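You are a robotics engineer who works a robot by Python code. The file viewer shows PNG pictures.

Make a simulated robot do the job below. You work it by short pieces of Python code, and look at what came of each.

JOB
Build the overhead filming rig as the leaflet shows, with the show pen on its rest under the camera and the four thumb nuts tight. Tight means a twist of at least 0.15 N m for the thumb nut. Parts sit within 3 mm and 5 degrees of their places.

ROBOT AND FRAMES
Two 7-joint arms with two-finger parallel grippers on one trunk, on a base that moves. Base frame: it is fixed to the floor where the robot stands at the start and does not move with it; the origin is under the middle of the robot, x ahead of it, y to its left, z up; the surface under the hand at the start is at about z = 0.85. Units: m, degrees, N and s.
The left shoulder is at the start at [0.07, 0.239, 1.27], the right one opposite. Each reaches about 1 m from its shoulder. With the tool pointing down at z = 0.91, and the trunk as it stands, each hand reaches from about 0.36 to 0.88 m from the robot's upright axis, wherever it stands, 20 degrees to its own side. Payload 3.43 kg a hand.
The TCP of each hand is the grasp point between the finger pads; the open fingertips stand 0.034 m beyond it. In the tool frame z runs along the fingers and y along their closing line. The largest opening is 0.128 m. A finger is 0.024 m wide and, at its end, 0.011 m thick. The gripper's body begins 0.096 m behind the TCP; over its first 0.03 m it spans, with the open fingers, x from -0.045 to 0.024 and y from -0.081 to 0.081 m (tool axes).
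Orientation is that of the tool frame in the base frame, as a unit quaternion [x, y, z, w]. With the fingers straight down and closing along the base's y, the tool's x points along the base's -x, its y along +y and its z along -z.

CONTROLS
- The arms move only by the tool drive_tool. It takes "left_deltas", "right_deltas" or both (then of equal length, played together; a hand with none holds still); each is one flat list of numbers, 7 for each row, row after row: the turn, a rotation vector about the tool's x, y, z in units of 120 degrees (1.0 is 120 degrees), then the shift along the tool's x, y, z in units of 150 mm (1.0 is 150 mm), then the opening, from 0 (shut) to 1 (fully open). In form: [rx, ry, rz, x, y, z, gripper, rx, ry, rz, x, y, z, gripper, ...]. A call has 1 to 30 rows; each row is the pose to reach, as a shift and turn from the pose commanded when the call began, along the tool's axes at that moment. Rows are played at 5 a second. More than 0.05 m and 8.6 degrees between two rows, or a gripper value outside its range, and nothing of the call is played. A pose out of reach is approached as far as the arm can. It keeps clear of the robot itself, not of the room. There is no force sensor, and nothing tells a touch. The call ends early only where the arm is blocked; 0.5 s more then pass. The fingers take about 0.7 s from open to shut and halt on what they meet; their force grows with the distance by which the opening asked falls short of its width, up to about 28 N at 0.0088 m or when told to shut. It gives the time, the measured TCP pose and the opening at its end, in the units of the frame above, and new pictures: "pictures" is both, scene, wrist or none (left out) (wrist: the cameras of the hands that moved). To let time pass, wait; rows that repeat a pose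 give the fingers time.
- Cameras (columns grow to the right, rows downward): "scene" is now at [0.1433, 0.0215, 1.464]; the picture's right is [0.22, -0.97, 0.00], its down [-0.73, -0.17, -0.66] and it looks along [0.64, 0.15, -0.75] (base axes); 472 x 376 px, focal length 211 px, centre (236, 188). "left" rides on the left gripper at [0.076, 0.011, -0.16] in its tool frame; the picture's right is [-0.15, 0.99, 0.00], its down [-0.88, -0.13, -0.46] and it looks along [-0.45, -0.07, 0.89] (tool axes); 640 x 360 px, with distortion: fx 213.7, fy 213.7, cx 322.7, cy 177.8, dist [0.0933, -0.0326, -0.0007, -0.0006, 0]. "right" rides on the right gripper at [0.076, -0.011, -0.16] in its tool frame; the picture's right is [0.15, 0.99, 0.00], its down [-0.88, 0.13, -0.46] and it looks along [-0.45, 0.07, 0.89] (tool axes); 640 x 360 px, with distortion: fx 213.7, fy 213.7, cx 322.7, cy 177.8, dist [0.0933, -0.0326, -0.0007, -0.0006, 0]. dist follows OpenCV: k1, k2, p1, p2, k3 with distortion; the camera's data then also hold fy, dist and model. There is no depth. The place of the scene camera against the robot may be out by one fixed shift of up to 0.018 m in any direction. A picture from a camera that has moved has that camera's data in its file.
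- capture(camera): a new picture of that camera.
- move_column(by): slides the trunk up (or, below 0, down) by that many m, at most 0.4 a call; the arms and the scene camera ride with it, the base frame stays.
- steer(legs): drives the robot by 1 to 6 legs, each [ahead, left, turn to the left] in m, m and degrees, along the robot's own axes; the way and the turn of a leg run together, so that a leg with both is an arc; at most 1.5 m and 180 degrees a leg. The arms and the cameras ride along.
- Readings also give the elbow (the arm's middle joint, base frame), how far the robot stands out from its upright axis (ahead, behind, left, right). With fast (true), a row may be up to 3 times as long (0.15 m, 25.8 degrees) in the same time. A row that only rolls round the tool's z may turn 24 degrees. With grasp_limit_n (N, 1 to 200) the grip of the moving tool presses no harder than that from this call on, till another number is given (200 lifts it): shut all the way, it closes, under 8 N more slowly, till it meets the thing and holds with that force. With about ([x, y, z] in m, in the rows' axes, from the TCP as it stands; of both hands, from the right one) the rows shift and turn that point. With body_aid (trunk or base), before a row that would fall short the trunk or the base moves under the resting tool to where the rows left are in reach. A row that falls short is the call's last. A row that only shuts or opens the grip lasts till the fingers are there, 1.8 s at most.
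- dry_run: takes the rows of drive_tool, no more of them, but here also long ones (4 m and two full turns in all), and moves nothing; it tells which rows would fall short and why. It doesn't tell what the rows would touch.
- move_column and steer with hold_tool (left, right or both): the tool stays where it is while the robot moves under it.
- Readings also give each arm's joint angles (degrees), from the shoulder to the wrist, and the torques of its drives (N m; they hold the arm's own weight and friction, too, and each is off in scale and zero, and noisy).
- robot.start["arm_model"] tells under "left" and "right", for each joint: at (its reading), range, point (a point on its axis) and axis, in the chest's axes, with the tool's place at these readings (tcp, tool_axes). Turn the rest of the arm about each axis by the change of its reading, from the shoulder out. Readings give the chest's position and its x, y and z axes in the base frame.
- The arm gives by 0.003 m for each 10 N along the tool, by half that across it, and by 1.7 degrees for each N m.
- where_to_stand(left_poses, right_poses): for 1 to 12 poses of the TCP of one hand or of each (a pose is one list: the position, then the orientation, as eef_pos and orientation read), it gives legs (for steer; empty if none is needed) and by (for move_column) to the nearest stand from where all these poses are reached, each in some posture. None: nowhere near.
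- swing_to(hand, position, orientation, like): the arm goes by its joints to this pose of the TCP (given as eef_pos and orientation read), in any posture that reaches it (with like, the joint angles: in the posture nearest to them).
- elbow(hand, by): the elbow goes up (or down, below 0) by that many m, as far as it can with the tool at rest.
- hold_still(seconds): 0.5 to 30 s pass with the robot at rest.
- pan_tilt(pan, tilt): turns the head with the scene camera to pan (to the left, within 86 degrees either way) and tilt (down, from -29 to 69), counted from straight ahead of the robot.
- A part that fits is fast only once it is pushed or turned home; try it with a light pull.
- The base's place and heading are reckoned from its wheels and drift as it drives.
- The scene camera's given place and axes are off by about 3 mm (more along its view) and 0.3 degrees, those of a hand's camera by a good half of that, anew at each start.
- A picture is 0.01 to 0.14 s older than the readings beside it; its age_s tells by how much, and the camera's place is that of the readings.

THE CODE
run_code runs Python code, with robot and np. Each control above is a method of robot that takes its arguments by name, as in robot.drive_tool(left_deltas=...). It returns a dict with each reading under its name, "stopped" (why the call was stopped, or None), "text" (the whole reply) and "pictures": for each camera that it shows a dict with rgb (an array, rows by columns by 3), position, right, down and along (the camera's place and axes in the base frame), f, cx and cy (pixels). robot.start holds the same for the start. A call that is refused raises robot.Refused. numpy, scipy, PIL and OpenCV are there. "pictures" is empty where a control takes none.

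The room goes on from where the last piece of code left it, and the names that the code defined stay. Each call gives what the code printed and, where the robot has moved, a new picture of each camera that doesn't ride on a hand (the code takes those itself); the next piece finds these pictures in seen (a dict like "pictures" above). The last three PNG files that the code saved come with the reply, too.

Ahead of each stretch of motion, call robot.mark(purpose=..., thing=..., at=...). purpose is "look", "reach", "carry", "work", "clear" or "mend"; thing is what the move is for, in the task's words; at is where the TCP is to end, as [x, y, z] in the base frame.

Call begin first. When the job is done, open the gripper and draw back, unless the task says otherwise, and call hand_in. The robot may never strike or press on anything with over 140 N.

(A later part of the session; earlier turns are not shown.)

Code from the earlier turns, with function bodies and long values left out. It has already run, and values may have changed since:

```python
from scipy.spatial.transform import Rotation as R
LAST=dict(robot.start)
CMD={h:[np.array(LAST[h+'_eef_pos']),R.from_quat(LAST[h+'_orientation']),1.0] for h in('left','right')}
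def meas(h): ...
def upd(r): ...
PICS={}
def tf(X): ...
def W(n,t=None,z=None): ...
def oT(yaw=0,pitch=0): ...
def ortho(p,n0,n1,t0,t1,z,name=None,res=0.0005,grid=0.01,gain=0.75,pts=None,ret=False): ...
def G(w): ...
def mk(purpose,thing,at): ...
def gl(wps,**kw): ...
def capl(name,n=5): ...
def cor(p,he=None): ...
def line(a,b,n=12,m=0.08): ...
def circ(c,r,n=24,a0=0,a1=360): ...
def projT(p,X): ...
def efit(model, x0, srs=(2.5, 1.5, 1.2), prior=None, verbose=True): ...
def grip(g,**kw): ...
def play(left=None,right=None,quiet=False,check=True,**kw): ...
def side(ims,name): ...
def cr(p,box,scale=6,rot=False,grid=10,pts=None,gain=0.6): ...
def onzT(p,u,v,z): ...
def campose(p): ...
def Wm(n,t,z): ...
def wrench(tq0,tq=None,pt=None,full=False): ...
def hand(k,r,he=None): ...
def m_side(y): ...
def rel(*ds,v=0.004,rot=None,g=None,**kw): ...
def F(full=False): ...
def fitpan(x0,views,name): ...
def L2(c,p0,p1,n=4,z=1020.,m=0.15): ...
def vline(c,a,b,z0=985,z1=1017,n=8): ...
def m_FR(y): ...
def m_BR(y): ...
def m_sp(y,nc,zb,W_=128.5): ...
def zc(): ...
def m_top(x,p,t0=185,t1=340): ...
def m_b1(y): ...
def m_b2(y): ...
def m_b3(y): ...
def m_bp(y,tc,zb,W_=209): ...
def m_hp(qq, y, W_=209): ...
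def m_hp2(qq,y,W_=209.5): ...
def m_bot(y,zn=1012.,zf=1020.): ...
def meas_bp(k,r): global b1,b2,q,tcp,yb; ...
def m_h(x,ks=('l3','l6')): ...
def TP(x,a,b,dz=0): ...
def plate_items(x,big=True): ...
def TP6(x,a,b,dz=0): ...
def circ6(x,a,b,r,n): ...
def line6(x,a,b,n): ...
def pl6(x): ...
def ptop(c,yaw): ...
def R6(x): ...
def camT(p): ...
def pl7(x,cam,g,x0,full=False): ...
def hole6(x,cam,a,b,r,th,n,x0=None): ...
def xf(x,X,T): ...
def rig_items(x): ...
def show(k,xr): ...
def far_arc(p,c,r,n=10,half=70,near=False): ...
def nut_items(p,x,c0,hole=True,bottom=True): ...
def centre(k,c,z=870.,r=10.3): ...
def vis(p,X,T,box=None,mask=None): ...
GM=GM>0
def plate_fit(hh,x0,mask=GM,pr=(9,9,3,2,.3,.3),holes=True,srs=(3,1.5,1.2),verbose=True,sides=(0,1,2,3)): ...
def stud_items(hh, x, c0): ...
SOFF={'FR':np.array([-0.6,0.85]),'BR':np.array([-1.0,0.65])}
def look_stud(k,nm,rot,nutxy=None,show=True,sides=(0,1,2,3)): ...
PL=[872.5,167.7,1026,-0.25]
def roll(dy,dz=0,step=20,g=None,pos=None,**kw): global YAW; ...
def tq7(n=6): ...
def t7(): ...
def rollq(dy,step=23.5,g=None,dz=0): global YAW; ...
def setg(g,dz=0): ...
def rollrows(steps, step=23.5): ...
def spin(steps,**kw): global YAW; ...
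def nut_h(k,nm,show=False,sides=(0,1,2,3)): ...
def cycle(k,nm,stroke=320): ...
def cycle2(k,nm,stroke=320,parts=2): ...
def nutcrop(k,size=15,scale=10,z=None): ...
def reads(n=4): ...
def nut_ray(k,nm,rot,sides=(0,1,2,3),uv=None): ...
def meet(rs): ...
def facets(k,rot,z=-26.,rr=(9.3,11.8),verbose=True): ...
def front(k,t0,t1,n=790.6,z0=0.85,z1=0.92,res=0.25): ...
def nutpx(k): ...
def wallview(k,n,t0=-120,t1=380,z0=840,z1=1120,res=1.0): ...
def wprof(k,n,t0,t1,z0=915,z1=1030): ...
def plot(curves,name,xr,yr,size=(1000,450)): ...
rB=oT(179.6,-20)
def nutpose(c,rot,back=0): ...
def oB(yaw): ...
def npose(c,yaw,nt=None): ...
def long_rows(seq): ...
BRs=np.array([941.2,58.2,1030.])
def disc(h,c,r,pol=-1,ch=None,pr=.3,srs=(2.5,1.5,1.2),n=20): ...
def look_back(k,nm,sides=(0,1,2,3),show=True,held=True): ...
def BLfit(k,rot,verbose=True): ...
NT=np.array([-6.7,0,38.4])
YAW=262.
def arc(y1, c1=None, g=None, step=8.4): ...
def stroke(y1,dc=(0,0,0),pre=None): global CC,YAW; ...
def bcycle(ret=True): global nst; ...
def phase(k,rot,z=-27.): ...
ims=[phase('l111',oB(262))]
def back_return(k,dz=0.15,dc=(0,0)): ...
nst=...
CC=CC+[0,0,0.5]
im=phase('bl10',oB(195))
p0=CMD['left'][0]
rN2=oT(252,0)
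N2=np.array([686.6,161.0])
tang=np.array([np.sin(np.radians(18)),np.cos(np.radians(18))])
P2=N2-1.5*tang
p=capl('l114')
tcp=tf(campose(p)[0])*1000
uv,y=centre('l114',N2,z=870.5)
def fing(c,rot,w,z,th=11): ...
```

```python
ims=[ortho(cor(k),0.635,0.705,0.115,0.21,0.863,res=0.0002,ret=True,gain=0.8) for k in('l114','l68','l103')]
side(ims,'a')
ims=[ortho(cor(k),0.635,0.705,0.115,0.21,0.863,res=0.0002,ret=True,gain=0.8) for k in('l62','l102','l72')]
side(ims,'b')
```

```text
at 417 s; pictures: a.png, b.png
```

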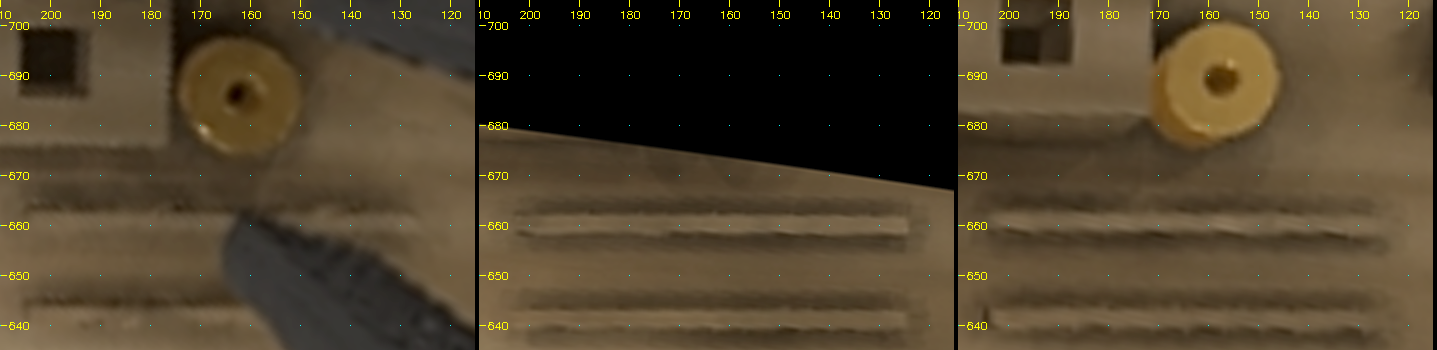

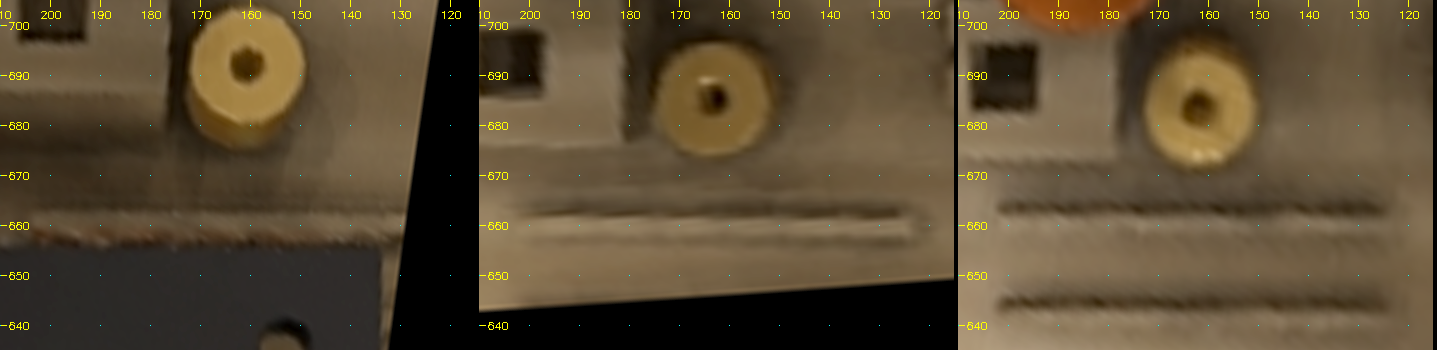

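```python
c=onzT(p,319.2,140.3,870.5); print(c, c[:2]-tcp[:2])
d=c[:2]-tcp[:2]-1.3*tang; print(d)
rel((d[0],d[1],-25),(d[0],d[1],-49.3),v=0.012,g=G(0.028))
TQ0=list(LAST['left_joint torques'])
p=capl('l115'); tcp=tf(campose(p)[0])*1000; print(tcp)
h=hand('l115',rN2); nc,r_=disc(h,np.array([0.5,1,870.5-tcp[2]]),10.7,pol=-1,ch=[1,0.6,-1.6],n=32); print(nc,r_,'tool',rN2.inv().apply(W(nc)))
side([cr(p,(275,110,375,200),10,pts=projT(h,circ(nc,r_,24)[0]))],'b')
```

```text
[686.9711 163.5735 870.5   ] [-0.1946  3.524 ]
[-0.5963  2.2876]
T pos [686.5 160.7 900.9] cmd [685.5 161.9 898.7] rot err [0.   0.   0.16] w 0.0286 J [70.6, 72.4, -105.2, 117.2, -112.6, 63.4, 152.2] tq [14.09, 6.39, 10.33, 0.71, -0.31, 0.17, 0.01] elbow [0.6013 0.451  1.2991] chest z 1.3597 t 419.1
[684.9861 161.205  900.3652]
[  0.1282   1.2589 -29.8652] 11.64755594950897 tool [ 1.2369 -0.2671 29.8652]
at 419 s; pictures: scene, b.png
```

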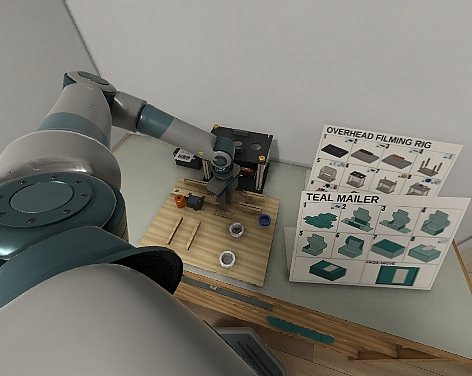

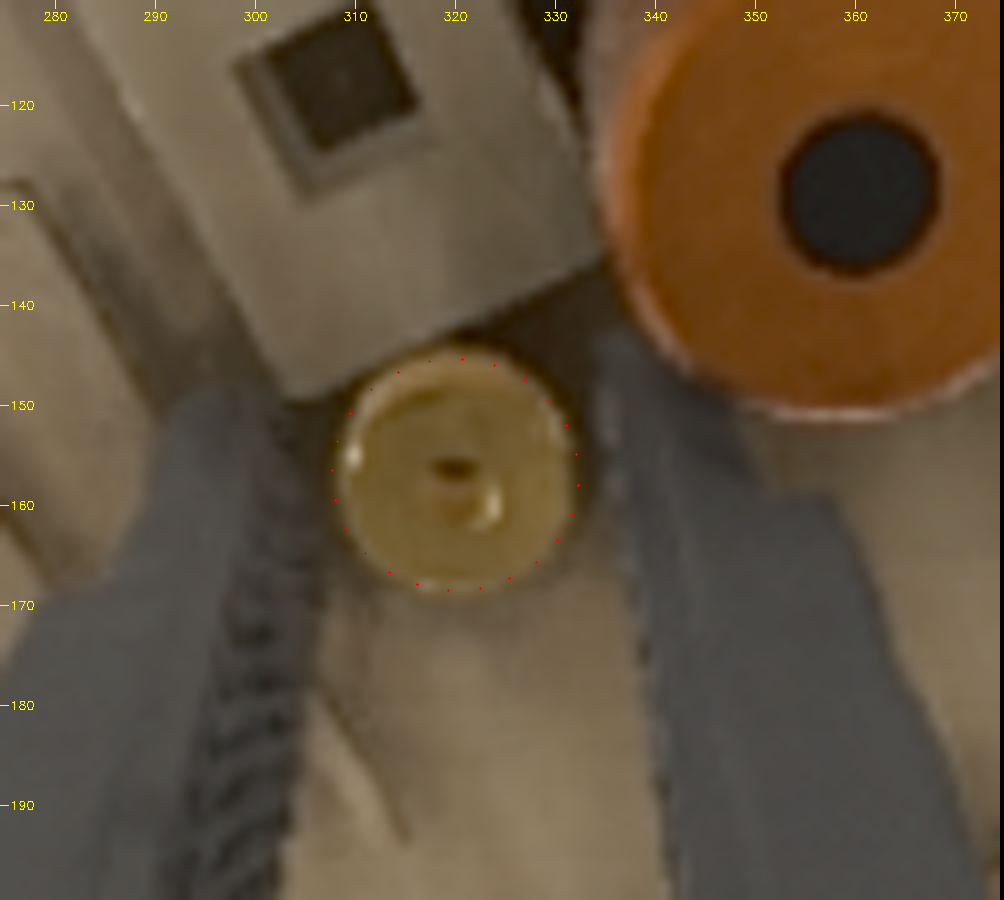

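```python
play(left=[(CMD['left'][0]+Wm(0,0,-1),rN2,G(0.028))],quiet=True)
grip(0)
p=capl('l116'); tcp=tf(campose(p)[0])*1000; print(tcp); zN=870.5-tcp[2]
assert 0.0195<LAST['left_grip_width']<0.0215
rF=oT(288,0); p0=CMD['left'][0]
mk('carry','thumb nut',Wm(802.6,278,1066))
gl([(p0+Wm(-1,-2,55),rN2,0),(Wm(705,200,1040),oT(265,0),0),(Wm(745,245,1108),oT(280,0),0),(Wm(805,268,1099),rF,0)],v=0.03,blend=0.035)
p=capl('l117'); tcp=tf(campose(p)[0])*1000; print(tcp)
side([cr(p,(0,0,640,360),2,grid=50)],'a')
side([cr('l116',(290,130,350,185),10),cr(p,(290,115,350,185),10)],'b')
```

```text
T pos [685.5 160.9 898.1] cmd [685.5 161.9 897.7] rot err [ 0.05 -0.41  0.1 ] w 0.0211 J [70.4, 72.3, -105.2, 117.5, -113.4, 63.4, 152.8] tq [14.0, 7.34, 10.35, 1.18, -0.33, 0.31, 0.04] elbow [0.6042 0.4488 1.2979] chest z 1.3596 t 420.2
[686.0855 161.5553 898.2048]
T pos [ 804.   267.1 1100.5] cmd [ 805.  268. 1099.] rot err [-0.18 -0.29 -0.03] w 0.0211 J [84.4, 83.6, -87.1, 103.7, -91.5, 87.1, 157.1] tq [12.92, 2.77, 12.17, -1.34, -0.39, 0.12, 0.03] elbow [0.5521 0.5014 1.3543] chest z 1.3597 t 423.4
[ 804.119   268.3904 1100.6016]
at 423 s; pictures: scene, a.png, b.png
```

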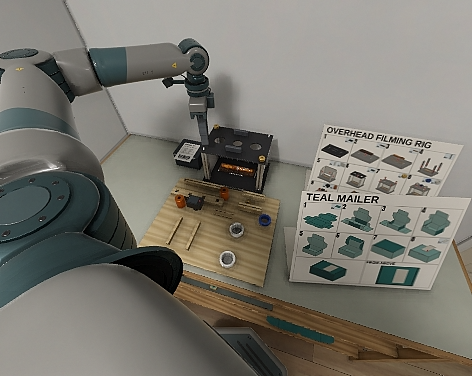

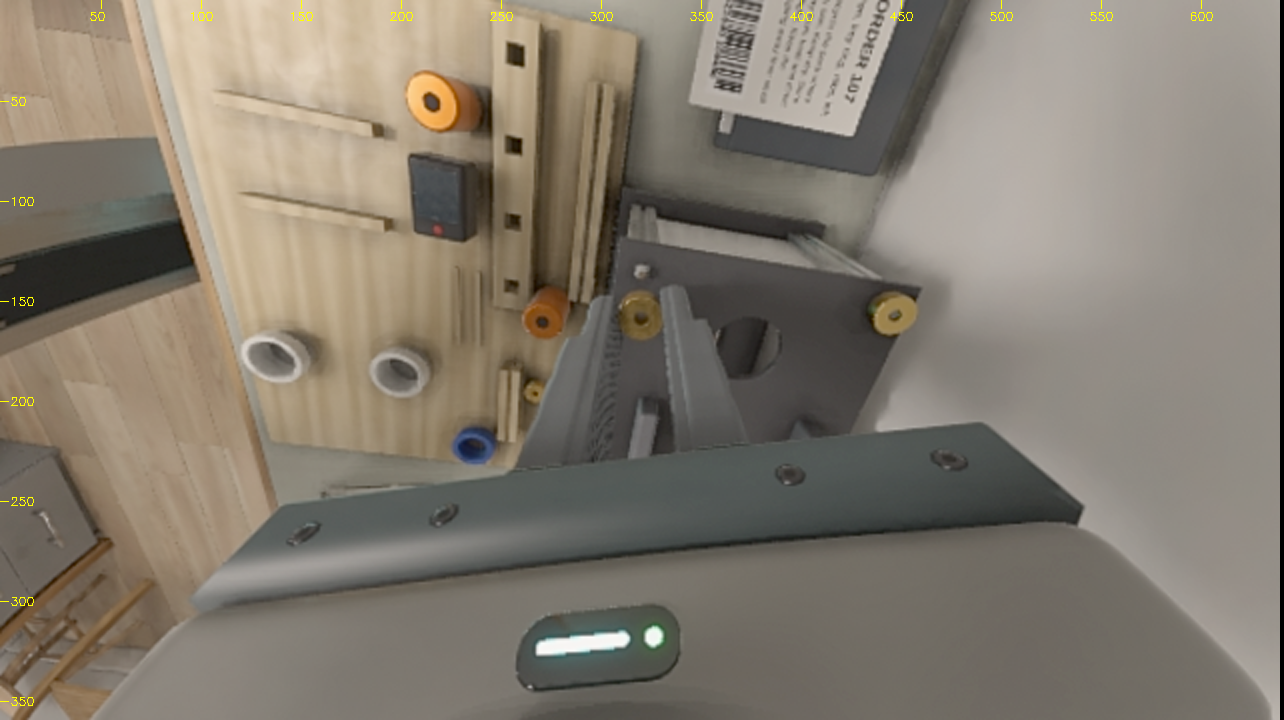

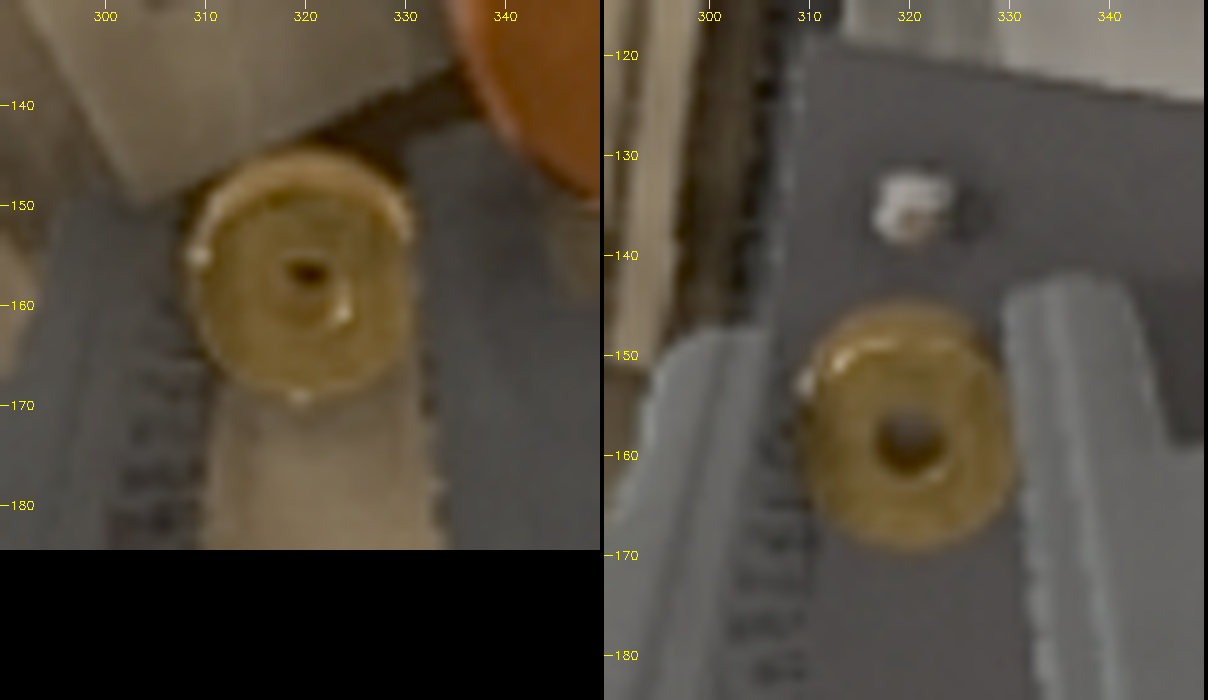

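```python
zN=-28.3; h=hand('l117',rF); re=tf(np.degrees((campose(p)[1]*rF.inv()).as_rotvec()))
xp,pts=plate_fit(h,[PL[0]-tcp[0],PL[1]-tcp[1],PL[2]-tcp[2],-0.3-re[2],-re[0],-re[1]],pr=(9,9,1.5,2,.2,.2))
c=TP6(xp,-70,110,10.5)
y=efit(lambda y:stud_items(h,[y[0],y[1],c[2],y[2]],c),[c[0],c[1],3],srs=(2,1.2,1),prior=[3,3,.1]); ex=tf(rF.apply([1,0,0]))[:2]
sF=y[:2]-0.5*ex; print('hole',c,'stud',sF,'off',sF-c[:2],'earlier',SOFF['FL'])
nF=onzT(h,320.1,158.7,zN); print('nut',nF,'move',sF-nF[:2],'gap',zN-12-c[2])
side([cr(p,(295,110,470,215),8,pts=np.r_[pts,projT(h,circ(np.r_[y[:2],c[2]],y[2],12)[0]),projT(h,circ(nF,10.7,24)[0])])],'a')
```

```text
fit [  67.04 -100.23  -74.79   -0.4     0.18    0.44] sd [0.23 0.11 0.49 0.09 0.19 0.19] med res 0.15 n=69
fit [-3.14 11.73  2.98] sd [0.04 0.05 0.03] med res 0.05 n=15
hole [ -2.1067  10.2165 -63.4119] stud [-2.9837 11.2586] off [-0.877   1.0421] earlier [ 0.8603 -0.0501]
nut [ -0.4426   0.3394 -28.3   ] move [-2.5411 10.9193] gap 23.111932960346344
at 423 s; pictures: a.png
```

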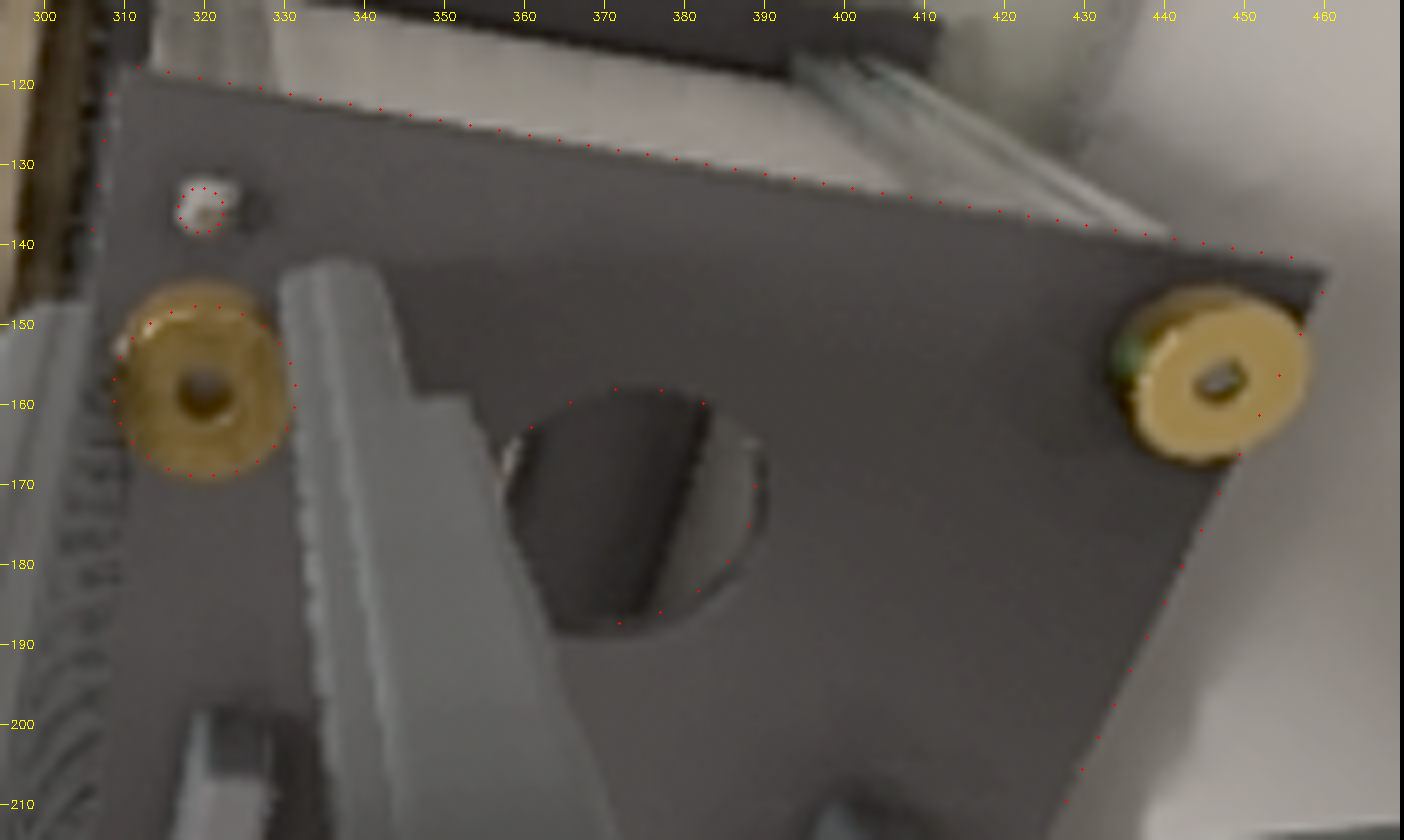

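```python
def FLfit(k,rot):
    p=cor(k); tcp=tf(campose(p)[0])*1000; h=hand(k,rot); re=tf(np.degrees((campose(p)[1]*rot.inv()).as_rotvec())); cam=camT(h)
    x0=np.array([PL[0]-0.8-tcp[0],PL[1]-tcp[1],PL[2]-tcp[2],-0.35-re[2],-re[0],-re[1]])
    def items(x):
        it=[(*line(TP6(x,60,125,-5),TP6(x,-80,125,-5),30,0),dict(pol=1)),(*line(TP6(x,85,-10),TP6(x,85,85),20,0),dict(pol=1)),(*xf(x,*circ((0,72,0),21.5,20,50,160)),dict(pol=1))]
        it.append((*xf(x,*circ((69.5,110.3,12),10.8,20,-110,70)),dict(pol=-1,ch=[1,0.6,-1.6])))
        return it
    kk=[vis(h,X,T,mask=GM) for X,T,o in items(x0)]
    m=lambda x:[(h,X[q],T[q],o) for (X,T,o),q in zip(items(x),kk) if q.sum()>1]
    x=efit(m,x0,srs=(3,1.5,1.2),prior=(9,9,1.,2,.1,.1))
    return x,TP6(x,-70,110,10.5),np.concatenate([projT(h,i[1]) for i in m(x)])
xa,ca,pa=FLfit('l117',rF); off=np.r_[sF,c[2]]-ca; print(ca,off)
rel((-2.4,10.9,-10),(-2.4,10.9,-20.3),v=0.007)
TQ0=list(LAST['left_joint torques'])
p=capl('l118'); print(tf(campose(p)[0])*1000)
xb,cb,pb=FLfit('l118',rF); print('stud',cb+off,'stud-nut',(cb+off-nF)[:2],'gap',zN-12-(cb+off)[2])
side([cr('l117',(295,110,490,235),4,pts=pa),cr('l118',(295,110,490,235),4,pts=pb)],'a')
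```

```text
fit [  67.77 -100.3   -75.31   -0.28    0.17    0.61] sd [0.22 0.09 0.39 0.04 0.07 0.1 ] med res 0.09 n=80
[ -1.5727  10.0092 -63.7429] [-1.4111  1.2494  0.331 ]
T pos [ 802.2  278.6 1079.5] cmd [ 802.6  278.9 1078.7] rot err [-0.18 -0.29 -0.03] w 0.0211 J [82.3, 84.6, -88.0, 103.3, -92.3, 84.2, 155.9] tq [12.05, 3.4, 12.18, -1.08, -0.37, 0.16, -0.04] elbow [0.5503 0.5056 1.3501] chest z 1.3597 t 424.9
[ 802.2268  278.5127 1081.2491]
fit [  69.48 -111.32  -55.5    -0.31    0.21    0.56] sd [0.36 0.16 0.54 0.06 0.07 0.14] med res 0.10 n=71
stud [ -1.2249   0.2651 -43.5807] stud-nut [-0.7822 -0.0743] gap 3.2806798869694234
at 425 s; pictures: scene, a.png
```

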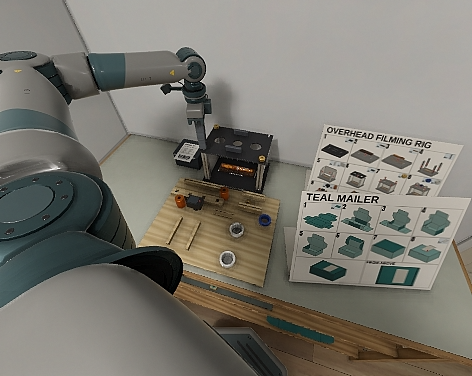

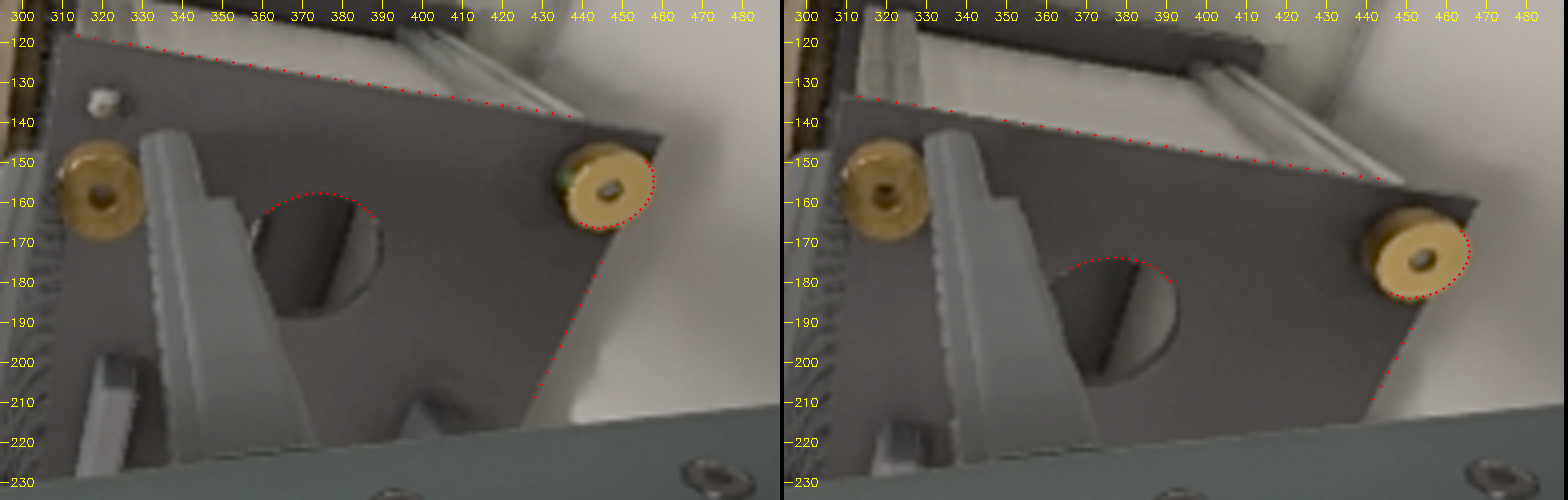

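```python
rel((-0.7,0.1,-1.5),(-0.7,0.1,-7.5),v=0.002); f=F()
p=capl('l119'); print(tf(campose(p)[0])*1000)
xb,cb,pb=FLfit('l119',rF); print('stud',cb+off,'stud-nut',(cb+off-nF)[:2],'gap',zN-12-(cb+off)[2])
if f[2]>-4:
    rel((0,0,-3.8),v=0.002); f=F()
    p=capl('l120'); print(tf(campose(p)[0])*1000)
    xb,cb,pb=FLfit('l120',rF); print('stud',cb+off,'stud-nut',(cb+off-nF)[:2],'gap',zN-12-(cb+off)[2])
side([cr(k,(298,135,342,180),11,gain=0.5) for k in('l118','l119','l120') if k in PICS],'a')
```

```text
T pos [ 800.8  278.1 1074.4] cmd [ 801.9  279.  1071.2] rot err [-0.24 -0.39 -0.03] w 0.0211 J [81.6, 84.5, -88.3, 103.4, -92.6, 83.2, 156.1] tq [12.35, 3.5, 12.18, -0.88, -0.34, 0.19, 0.04] elbow [0.5481 0.507  1.3519] chest z 1.3596 t 426.2
force [-0.3 -0.   0.5]
[ 802.6901  278.2848 1072.5973]
fit [  70.37 -110.49  -48.53   -0.37    0.18    0.76] sd [0.33 0.15 0.5  0.06 0.07 0.15] med res 0.09 n=65
stud [ -0.1767   1.1761 -36.4168] stud-nut [0.2659 0.8367] gap -3.88315200074868
T pos [ 801.3  277.9 1071.1] cmd [ 801.9  279.  1067.4] rot err [-0.4  -0.43 -0.11] w 0.0211 J [81.3, 84.5, -88.4, 103.4, -92.8, 82.6, 156.0] tq [10.4, 5.21, 10.98, -0.34, -0.19, 0.69, -0.03] elbow [0.5481 0.507  1.3519] chest z 1.3597 t 427.0
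force [-2.6  1.5 -1.1]
[ 801.6033  278.5604 1070.3833]
fit [  69.81 -110.54  -45.51   -0.29    0.24    0.74] sd [0.34 0.15 0.5  0.06 0.07 0.13] med res 0.09 n=66
stud [ -0.909    1.0118 -33.3132] stud-nut [-0.4664  0.6724] gap -6.986834038191091
at 427 s; pictures: scene, a.png
```

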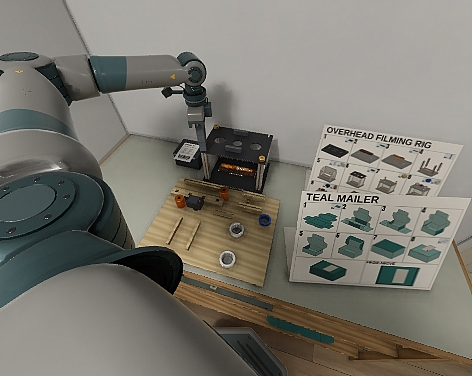

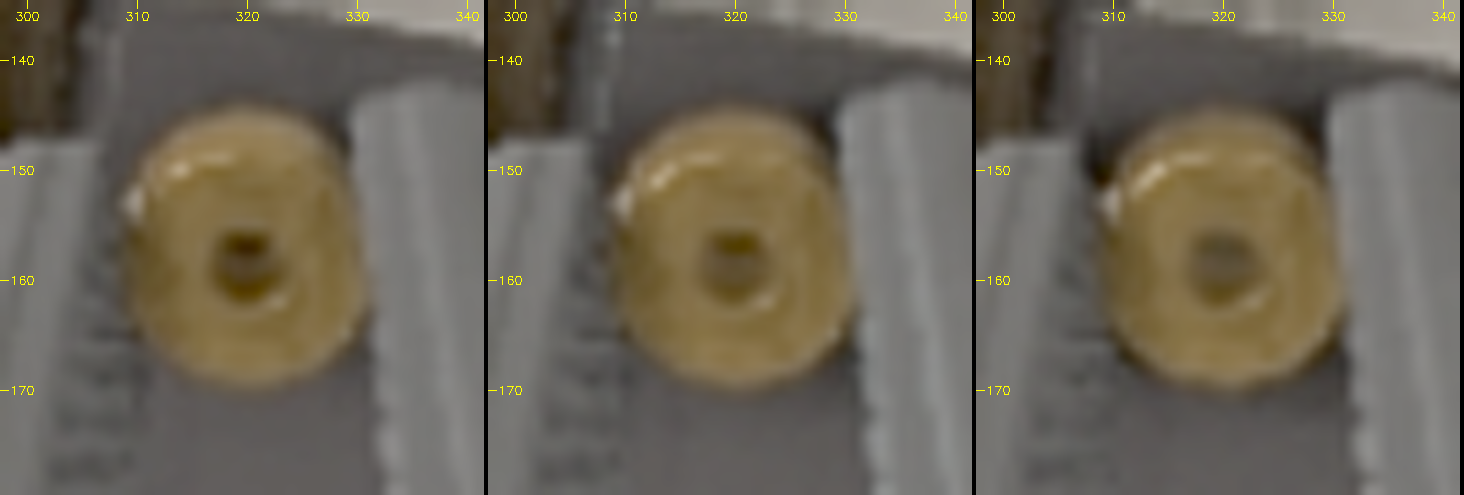

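```python
def spin2(steps,step=23.4):
    # ('g',val) | ('r',dyaw,dz) | ('z',dz); tool z is down
    global YAW
    g=CMD['left'][2]; a=0; z=0; out=[]
    for st in steps:
        if st[0]=='g': g=st[1]; out+=[0,0,-a/120,0,0,-z/150,g]
        elif st[0]=='z': z+=st[1]; out+=[0,0,-a/120,0,0,-z/150,g]
        else:
            n=int(np.ceil(abs(st[1])/step))
            for i in range(n): a+=st[1]/n; z+=st[2]/n; out+=[0,0,-a/120,0,0,-z/150,g]
    rw=[float(x) for x in out]
    d=robot.dry_run(left_deltas=rw)
    if 'every row is in reach' not in d['text']: raise RuntimeError(d['text'])
    r=robot.drive_tool(left_deltas=rw); upd(r)
    CMD['left']=[CMD['left'][0]+Wm(0,0,z),R.from_rotvec([0,0,np.radians(a)])*CMD['left'][1],g]; YAW+=a
    pm,rm=meas('left'); print(' yaw %.0f z %.1f cmd %.1f J7 %.0f tq7 %.2f w %.4f t %.1f'%(YAW,pm[2]*1000,zc(),LAST['left_joint angles'][6],t7(),LAST['left_grip_width'],LAST['t']), wrench(TQ0).round(1))
    if r['stopped'] or 'short' in r['text']: print(r['text']); raise RuntimeError('stopped')
YAW=288.
mk('work','thumb nut',Wm(802.4,278.7,1061.5))
rel((0.5,-0.3,-1.5),v=0.003)
try:
    spin2([('r',-318,-1.0)]); SHIFT_OK=True
except robot.Refused as e:
    print('refused',e); SHIFT_OK=False; spin2([('r',-318,0)])
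def vphase(k):
    global NT
    keep=NT; NT=np.array([0,0,38.]); im=phase(k,CMD['left'][1],z=-25.5); NT=keep; return im
spin2([('g',G(0.034)),('r',323,-0.8 if SHIFT_OK else 0)]); capl('fl1'); ims=[vphase('fl1')]
xb,cb,pb=FLfit('fl1',CMD['left'][1]); print(cb+off)
side(ims,'a')
```

```text
T pos [ 801.3  277.8 1071.1] cmd [ 802.4  278.7 1065.9] rot err [-0.14 -0.45  0.06] w 0.0211 J [81.2, 84.3, -88.4, 103.1, -92.7, 82.7, 155.9] tq [9.1, 3.26, 9.67, -0.85, -0.13, 0.31, 0.01] elbow [0.5522 0.5087 1.3485] chest z 1.3596 t 427.6
 yaw -30 z 1071.3 cmd 1064.9 J7 -162 tq7 -0.01 w 0.0211 t 430.9 [-2.  -0.9 -7.9]
 yaw 293 z 1065.6 cmd 1064.1 J7 161 tq7 0.07 w 0.0341 t 434.8 [-1.   1.4  2.3]
    fl1 nut [ 0.43 -0.36] r 10.96 facets 0.011/-8.4  0.050/-8.1 tip 23
fit [  73.87 -111.41  -42.98   -0.15    0.03    0.51] sd [0.49 0.2  0.63 0.06 0.07 0.1 ] med res 0.09 n=55
[  2.8363   0.0168 -31.4778]
at 435 s; pictures: scene, a.png
```

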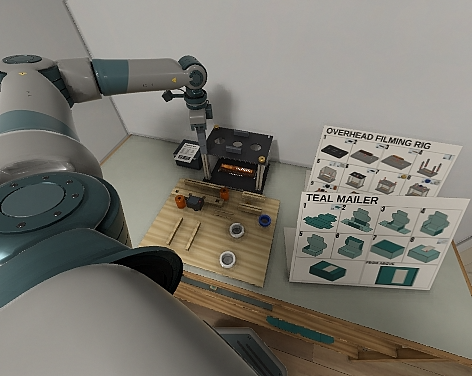

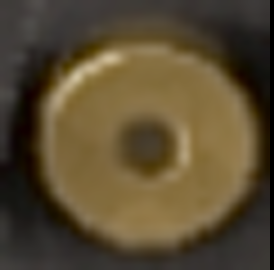

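```python
def fl_h(k):
    rot=oT(293,0); h=hand(k,rot); p=cor(k); tcp=tf(campose(p)[0])*1000
    zp=1026-tcp[2]
    # left edge of the plate next to the nut gives the stud's t; the nut's top centre gives its height
    y=efit(lambda y:[(h,*line([45,y[0]+y[1]*45,zp-5],[-12,y[0]-y[1]*12,zp-5],16,0),dict(pol=1))],[15.,0.],srs=(3,1.5,1.2),verbose=False)
    nc,r_=disc(h,np.array([0,0,zp+14]),10.7,pol=-1,ch=[1,0.6,-1.0],n=32); cam=camT(h)
    # both seen from the camera: slopes
    se=(cam[1]-y[0])/(cam[2]-zp+5); sn=(cam[1]-nc[1])/(cam[2]-nc[2]); tn=y[0]-15
    print('   ',k,'nut top above plate %.2f'%((cam[2]-(cam[1]-tn)/sn)-zp))
fl_h('fl1')
for i in(2,3):
    spin2([('g',0),('r',-323,-1.0)])
    spin2([('g',G(0.034)),('r',323,0.3)]); k='fl%d'%i; capl(k); ims.append(vphase(k)); fl_h(k)
side(ims,'a')
```

```text
fl1 nut top above plate 14.41
 yaw -30 z 1064.6 cmd 1063.1 J7 -162 tq7 -0.01 w 0.0209 t 438.6 [-0.5  1.5  2.2]
 yaw 293 z 1064.2 cmd 1063.4 J7 161 tq7 -0.04 w 0.0341 t 442.6 [-1.7  2.6  5.5]
    fl2 nut [-0.12 -0.88] r 10.93 facets 0.017/1.0  0.055/2.4 tip 26
    fl2 nut top above plate 13.51
 yaw -30 z 1063.9 cmd 1062.4 J7 -162 tq7 -0.03 w 0.0209 t 446.5 [-3.9  1.8  4.5]
 yaw 293 z 1064.6 cmd 1062.7 J7 161 tq7 0.05 w 0.0337 t 450.3 [-2.4  4.   7.3]
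    fl3 nut [ 0.34 -0.3 ] r 10.94 facets 0.018/-12.7  0.065/-10.1 tip 28
    fl3 nut top above plate 12.12
at 450 s; pictures: scene, a.png
```

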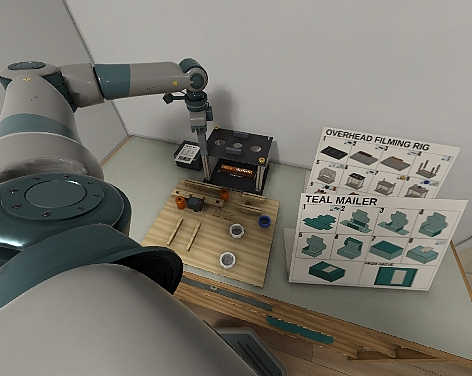

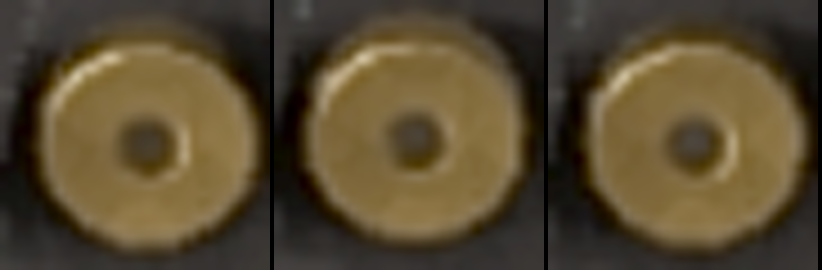

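```python
spin2([('g',0),('r',-323,-0.9)])
spin2([('g',G(0.034)),('r',323,0.0)]); k='fl4'; capl(k); ims.append(vphase(k)); fl_h(k)
spin2([('g',0),('r',-205,-0.3)])
spin2([('g',G(0.034))]); k='fl5'; capl(k,8); ims.append(vphase(k))
side(ims,'a'); side([cr(k,(160,40,480,240),4,grid=50)],'b')
print(tf(campose(cor(k))[0])*1000)
```

```text
yaw -30 z 1063.4 cmd 1061.8 J7 -162 tq7 -0.05 w 0.0209 t 454.3 [-2.2  4.9 10.2]
 yaw 293 z 1063.1 cmd 1061.8 J7 161 tq7 0.01 w 0.0335 t 458.1 [-2.6  5.4 10.5]
    fl4 nut [-0.97  0.07] r 10.89 facets 0.015/-0.6  0.045/0.9 tip 42
    fl4 nut top above plate 11.24
 yaw 88 z 1062.4 cmd 1061.5 J7 -44 tq7 -0.16 w 0.0209 t 461.0 [-4.2  5.9 10.5]
 yaw 88 z 1062.4 cmd 1061.5 J7 -45 tq7 -0.02 w 0.0338 t 461.5 [-2.9  5.4 10.8]
    fl5 nut [1.37 0.91] r 10.87 facets 0.024/7.7  0.040/8.7 tip 56
[ 801.4885  277.8507 1062.3356]
at 462 s; pictures: scene, a.png, b.png
```

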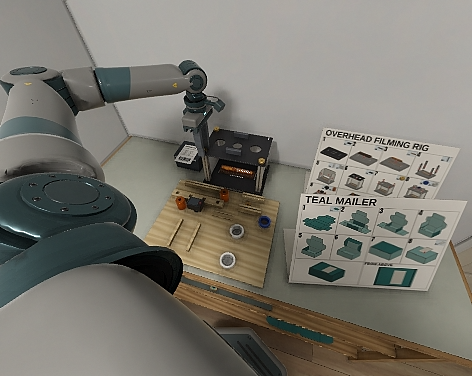

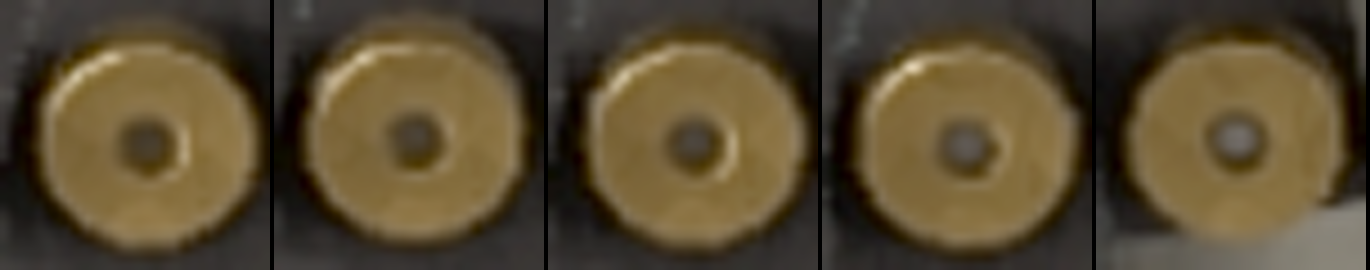

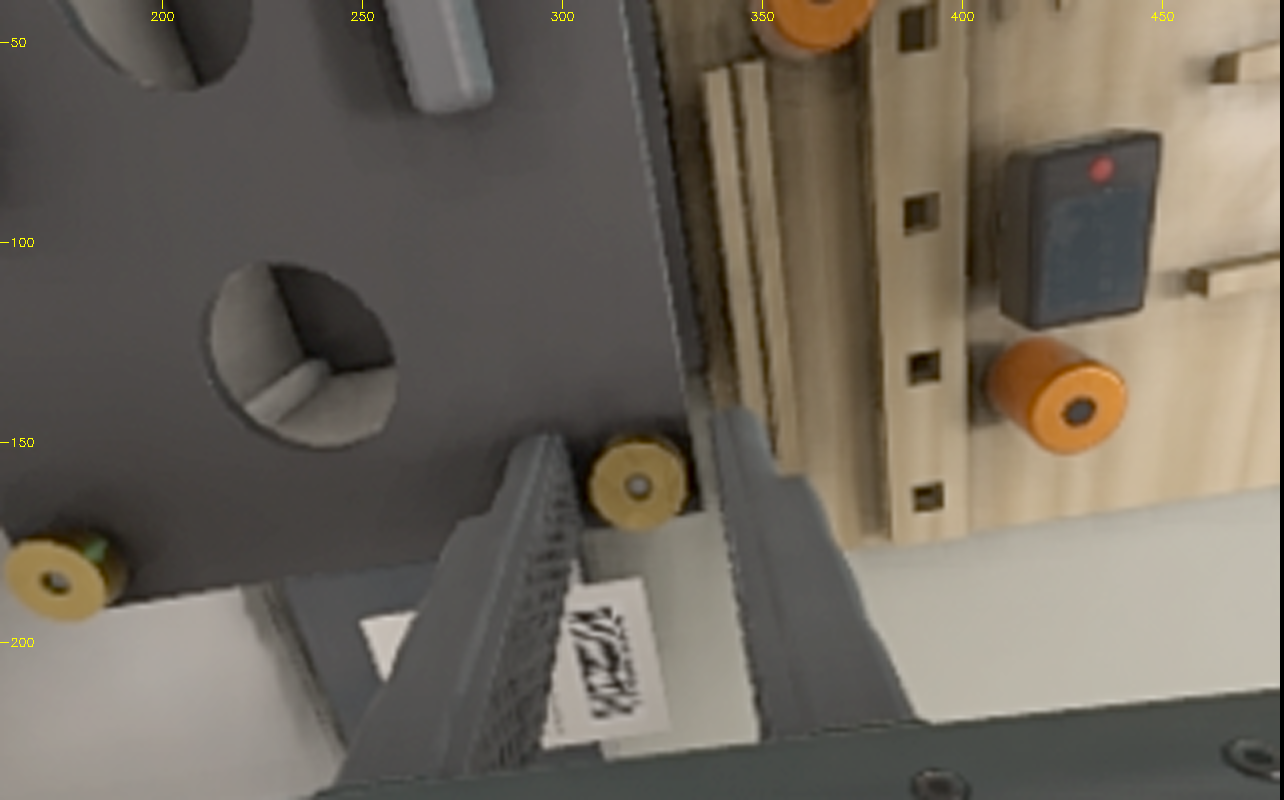

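```python
spin2([('g',0),('r',-64,0)])
spin2([('g',G(0.036))]); k='fl6'; capl(k,8); ims.append(vphase(k))
side(ims[-2:],'a')
```

```text
yaw 24 z 1063.4 cmd 1061.5 J7 -108 tq7 -0.18 w 0.0210 t 463.2 [-1.7  3.8 10.7]
 yaw 24 z 1063.3 cmd 1061.5 J7 -109 tq7 -0.04 w 0.0357 t 463.7 [-2.6  5.3  9.7]
    fl6 nut [-0.17  0.15] r 10.90 facets 0.015/6.1  0.062/5.4 tip 86
at 464 s; pictures: scene, a.png
```

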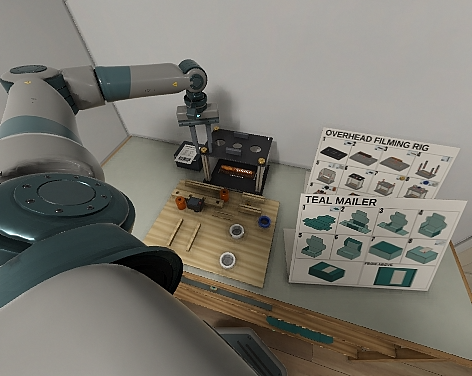

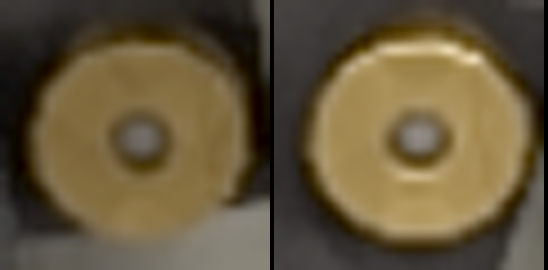

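```python
p0=CMD['left'][0]
mk('clear','thumb nut',p0+Wm(-3,-2,28))
gl([(p0+Wm(-3,-2,28),oT(32,0),G(0.036))],v=0.016,ease=False)
N1=np.array([719.8,81.7,858.5])
mk('reach','thumb nut',nutpose(N1,rB))
gl([(Wm(725,185,1080),oT(105,-8),None),(nutpose(N1,rB,85)+Wm(10,8,0),oT(170,-18),None),(nutpose(N1,rB,32),rB,G(0.034))],v=0.035,blend=0.03)
p=capl('l121'); tcp=tf(campose(p)[0])*1000; print(tcp,'rot',tf(np.degrees((campose(p)[1]*rB.inv()).as_rotvec())))
uv,y=centre('l121',N1[:2],z=870.5); print(y)
side([cr(p,(0,0,640,360),2,grid=50)],'a')
side([ortho(p,0.675,0.775,0.04,0.13,0.877,res=0.00015,ret=True,gain=0.8)],'b')
```

```text
T pos [ 798.9  277.1 1091.8] cmd [ 799.4  276.7 1089.5] rot err [-0.27 -0.59 -0.28] w 0.0357 J [57.1, 84.2, -60.4, 104.2, -94.1, 87.1, -100.0] tq [13.08, 12.76, 12.61, -1.09, -0.2, 0.28, 0.04] elbow [0.5448 0.5074 1.3466] chest z 1.3714 t 464.7
T pos [701.4  81.4 927.7] cmd [702.4  81.8 927.5] rot err [-0.14 -0.35 -0.2 ] w 0.0348 J [42.0, 62.6, -70.7, 126.3, -141.7, 83.7, 93.0] tq [14.85, 12.57, 10.43, 2.2, -0.62, 0.16, -0.02] elbow [0.594  0.4155 1.2091] chest z 1.3695 t 470.1
[702.5236  79.914  929.5134] rot [ 0.0064 -0.3051  0.104 ]
[719.8896  81.9765  10.8743]
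at 470 s; pictures: scene, a.png, b.png
```

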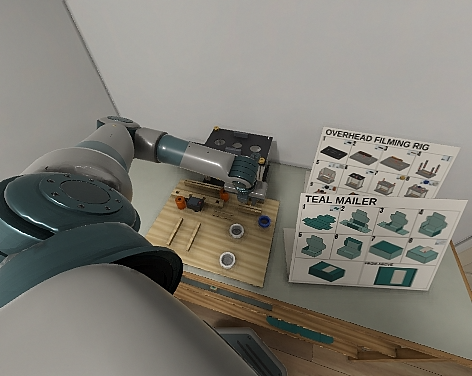

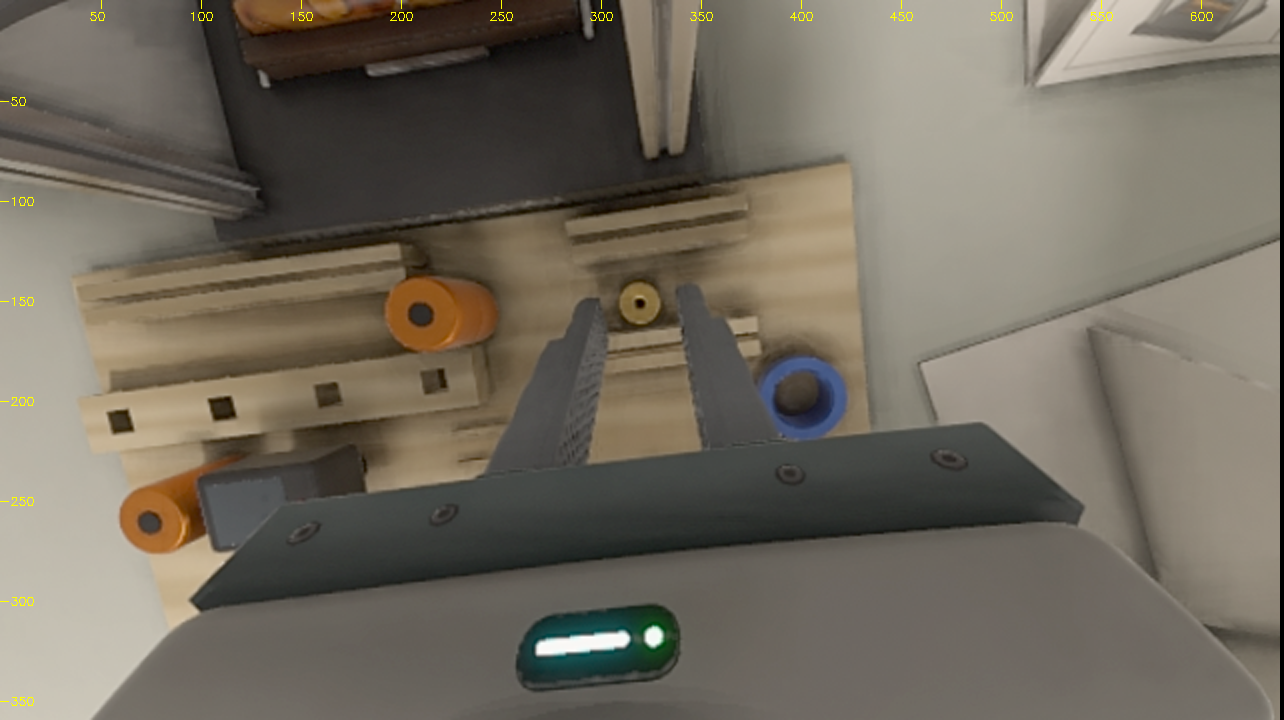

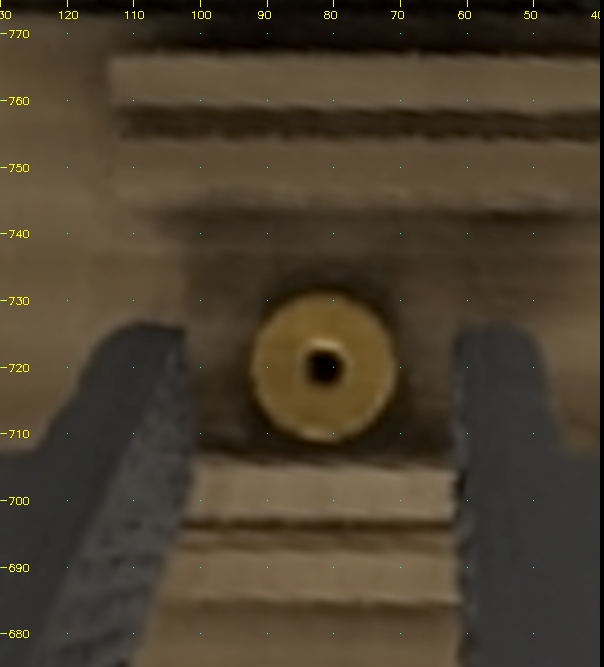

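```python
N1=np.array([720.5,83.2,858.5])
gl([(nutpose(N1,rB,22),rB,G(0.033)),(nutpose(N1,rB),rB,G(0.033))],v=0.008,blend=0.003)
p=capl('l122'); tcp=tf(campose(p)[0])*1000; print(tcp,'rot',tf(np.degrees((campose(p)[1]*rB.inv()).as_rotvec())))
uv,y=centre('l122',N1[:2],z=870.5); print(y,'nut bottom in tool',campose(p)[1].inv().apply(Wm(y[0],y[1],858.5)-campose(p)[0])*1000)
side([cr(p,(uv[0]-50,uv[1]-50,uv[0]+50,uv[1]+40),9,pts=[uv])],'b')
```

```text
T pos [715.2  82.4 899.3] cmd [714.1  83.2 897.5] rot err [ 0.04 -0.21  0.07] w 0.0328 J [40.0, 61.4, -71.2, 121.5, -143.7, 79.8, 91.5] tq [14.77, 11.89, 10.12, 2.51, -0.74, 0.18, 0.06] elbow [0.5907 0.4107 1.1973] chest z 1.3695 t 471.9
[716.555   81.6006 897.8999] rot [ 0.1835 -0.1233  0.1032]
[722.0331  81.4594  10.7256] nut bottom in tool [-8.4099  0.2395 38.8792]
at 472 s; pictures: scene, b.png
```

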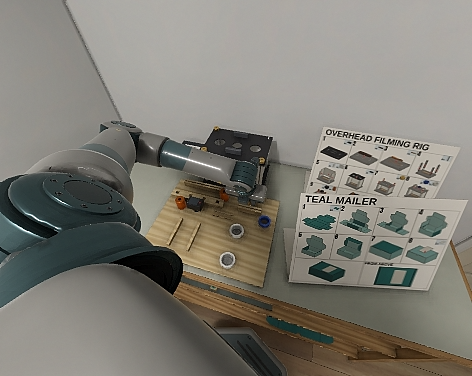

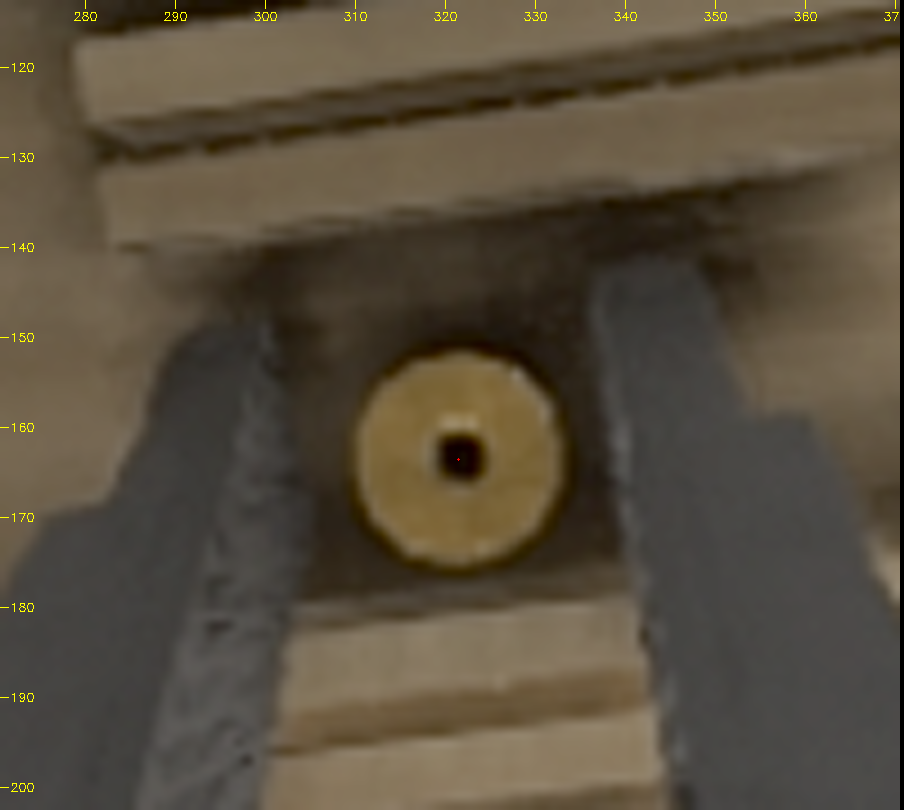

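```python
play(left=[(CMD['left'][0]+Wm(-0.8,0,-0.7),rB,G(0.033))],quiet=True)
grip(0)
p=capl('l123'); tcp=tf(campose(p)[0])*1000
uv,y=centre('l123',N1[:2],z=870.5); NT=campose(p)[1].inv().apply(Wm(y[0],y[1],858.5)-campose(p)[0])*1000; print(tcp,y,'nut bottom in tool',NT); NT[1]=0
assert 0.0195<LAST['left_grip_width']<0.0215
wps=[(CMD['left'][0]+Wm(-5,0,40),rB,0),(Wm(712,78,1060),oB(195),0),(Wm(770,62,1112),oB(225),0),(*npose([900,40,1060],258),0),(*npose([940.5,38,1050],262),0)]
seq=wps+[(*npose(BRs,y_),0) for y_ in(262,240,220,200,180,160,140,120,98,120,140,160,180,200,220,240,262)]
t_=robot.dry_run(left_deltas=long_rows(seq))['text']; print(t_)
if 'every row' in t_:
    mk('carry','thumb nut',npose(BRs,262)[0])
    gl(wps,v=0.03,blend=0.04)
    p=capl('l124'); tcp=tf(campose(p)[0])*1000; print(tcp,'rot',tf(np.degrees((campose(p)[1]*CMD['left'][1].inv()).as_rotvec())))
    side([cr(p,(0,0,640,360),2,grid=50)],'a')
    side([cr(p,(275,110,365,200),10)],'b')
```

```text
T pos [713.7  81.7 899.5] cmd [713.3  83.2 896.8] rot err [ 0.03 -0.09  0.07] w 0.0209 J [40.1, 61.3, -71.2, 121.4, -143.6, 79.9, 91.5] tq [14.81, 12.86, 10.73, 3.21, -0.77, 0.22, 0.07] elbow [0.5907 0.4107 1.1973] chest z 1.3695 t 472.9
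[716.0181  81.4215 897.5883] [721.5808  81.8072  10.7031] nut bottom in tool [-8.2008 -0.3647 38.6213]
every row is in reach
T pos [ 938.8   30.1 1091.8] cmd [ 939.7   32.6 1089.1] rot err [-0.01  0.01 -0.02] w 0.0 J [83.3, 38.4, -85.1, 64.9, -108.9, 102.8, 136.0] tq [29.34, 2.45, 10.58, -0.26, -0.64, 0.44, 0.05] elbow [0.7039 0.2119 1.3292] chest z 1.366 t 477.1
[ 939.2519   28.913  1091.1912] rot [-0.0345 -0.0596 -0.0218]
at 477 s; pictures: scene, a.png, b.png
```

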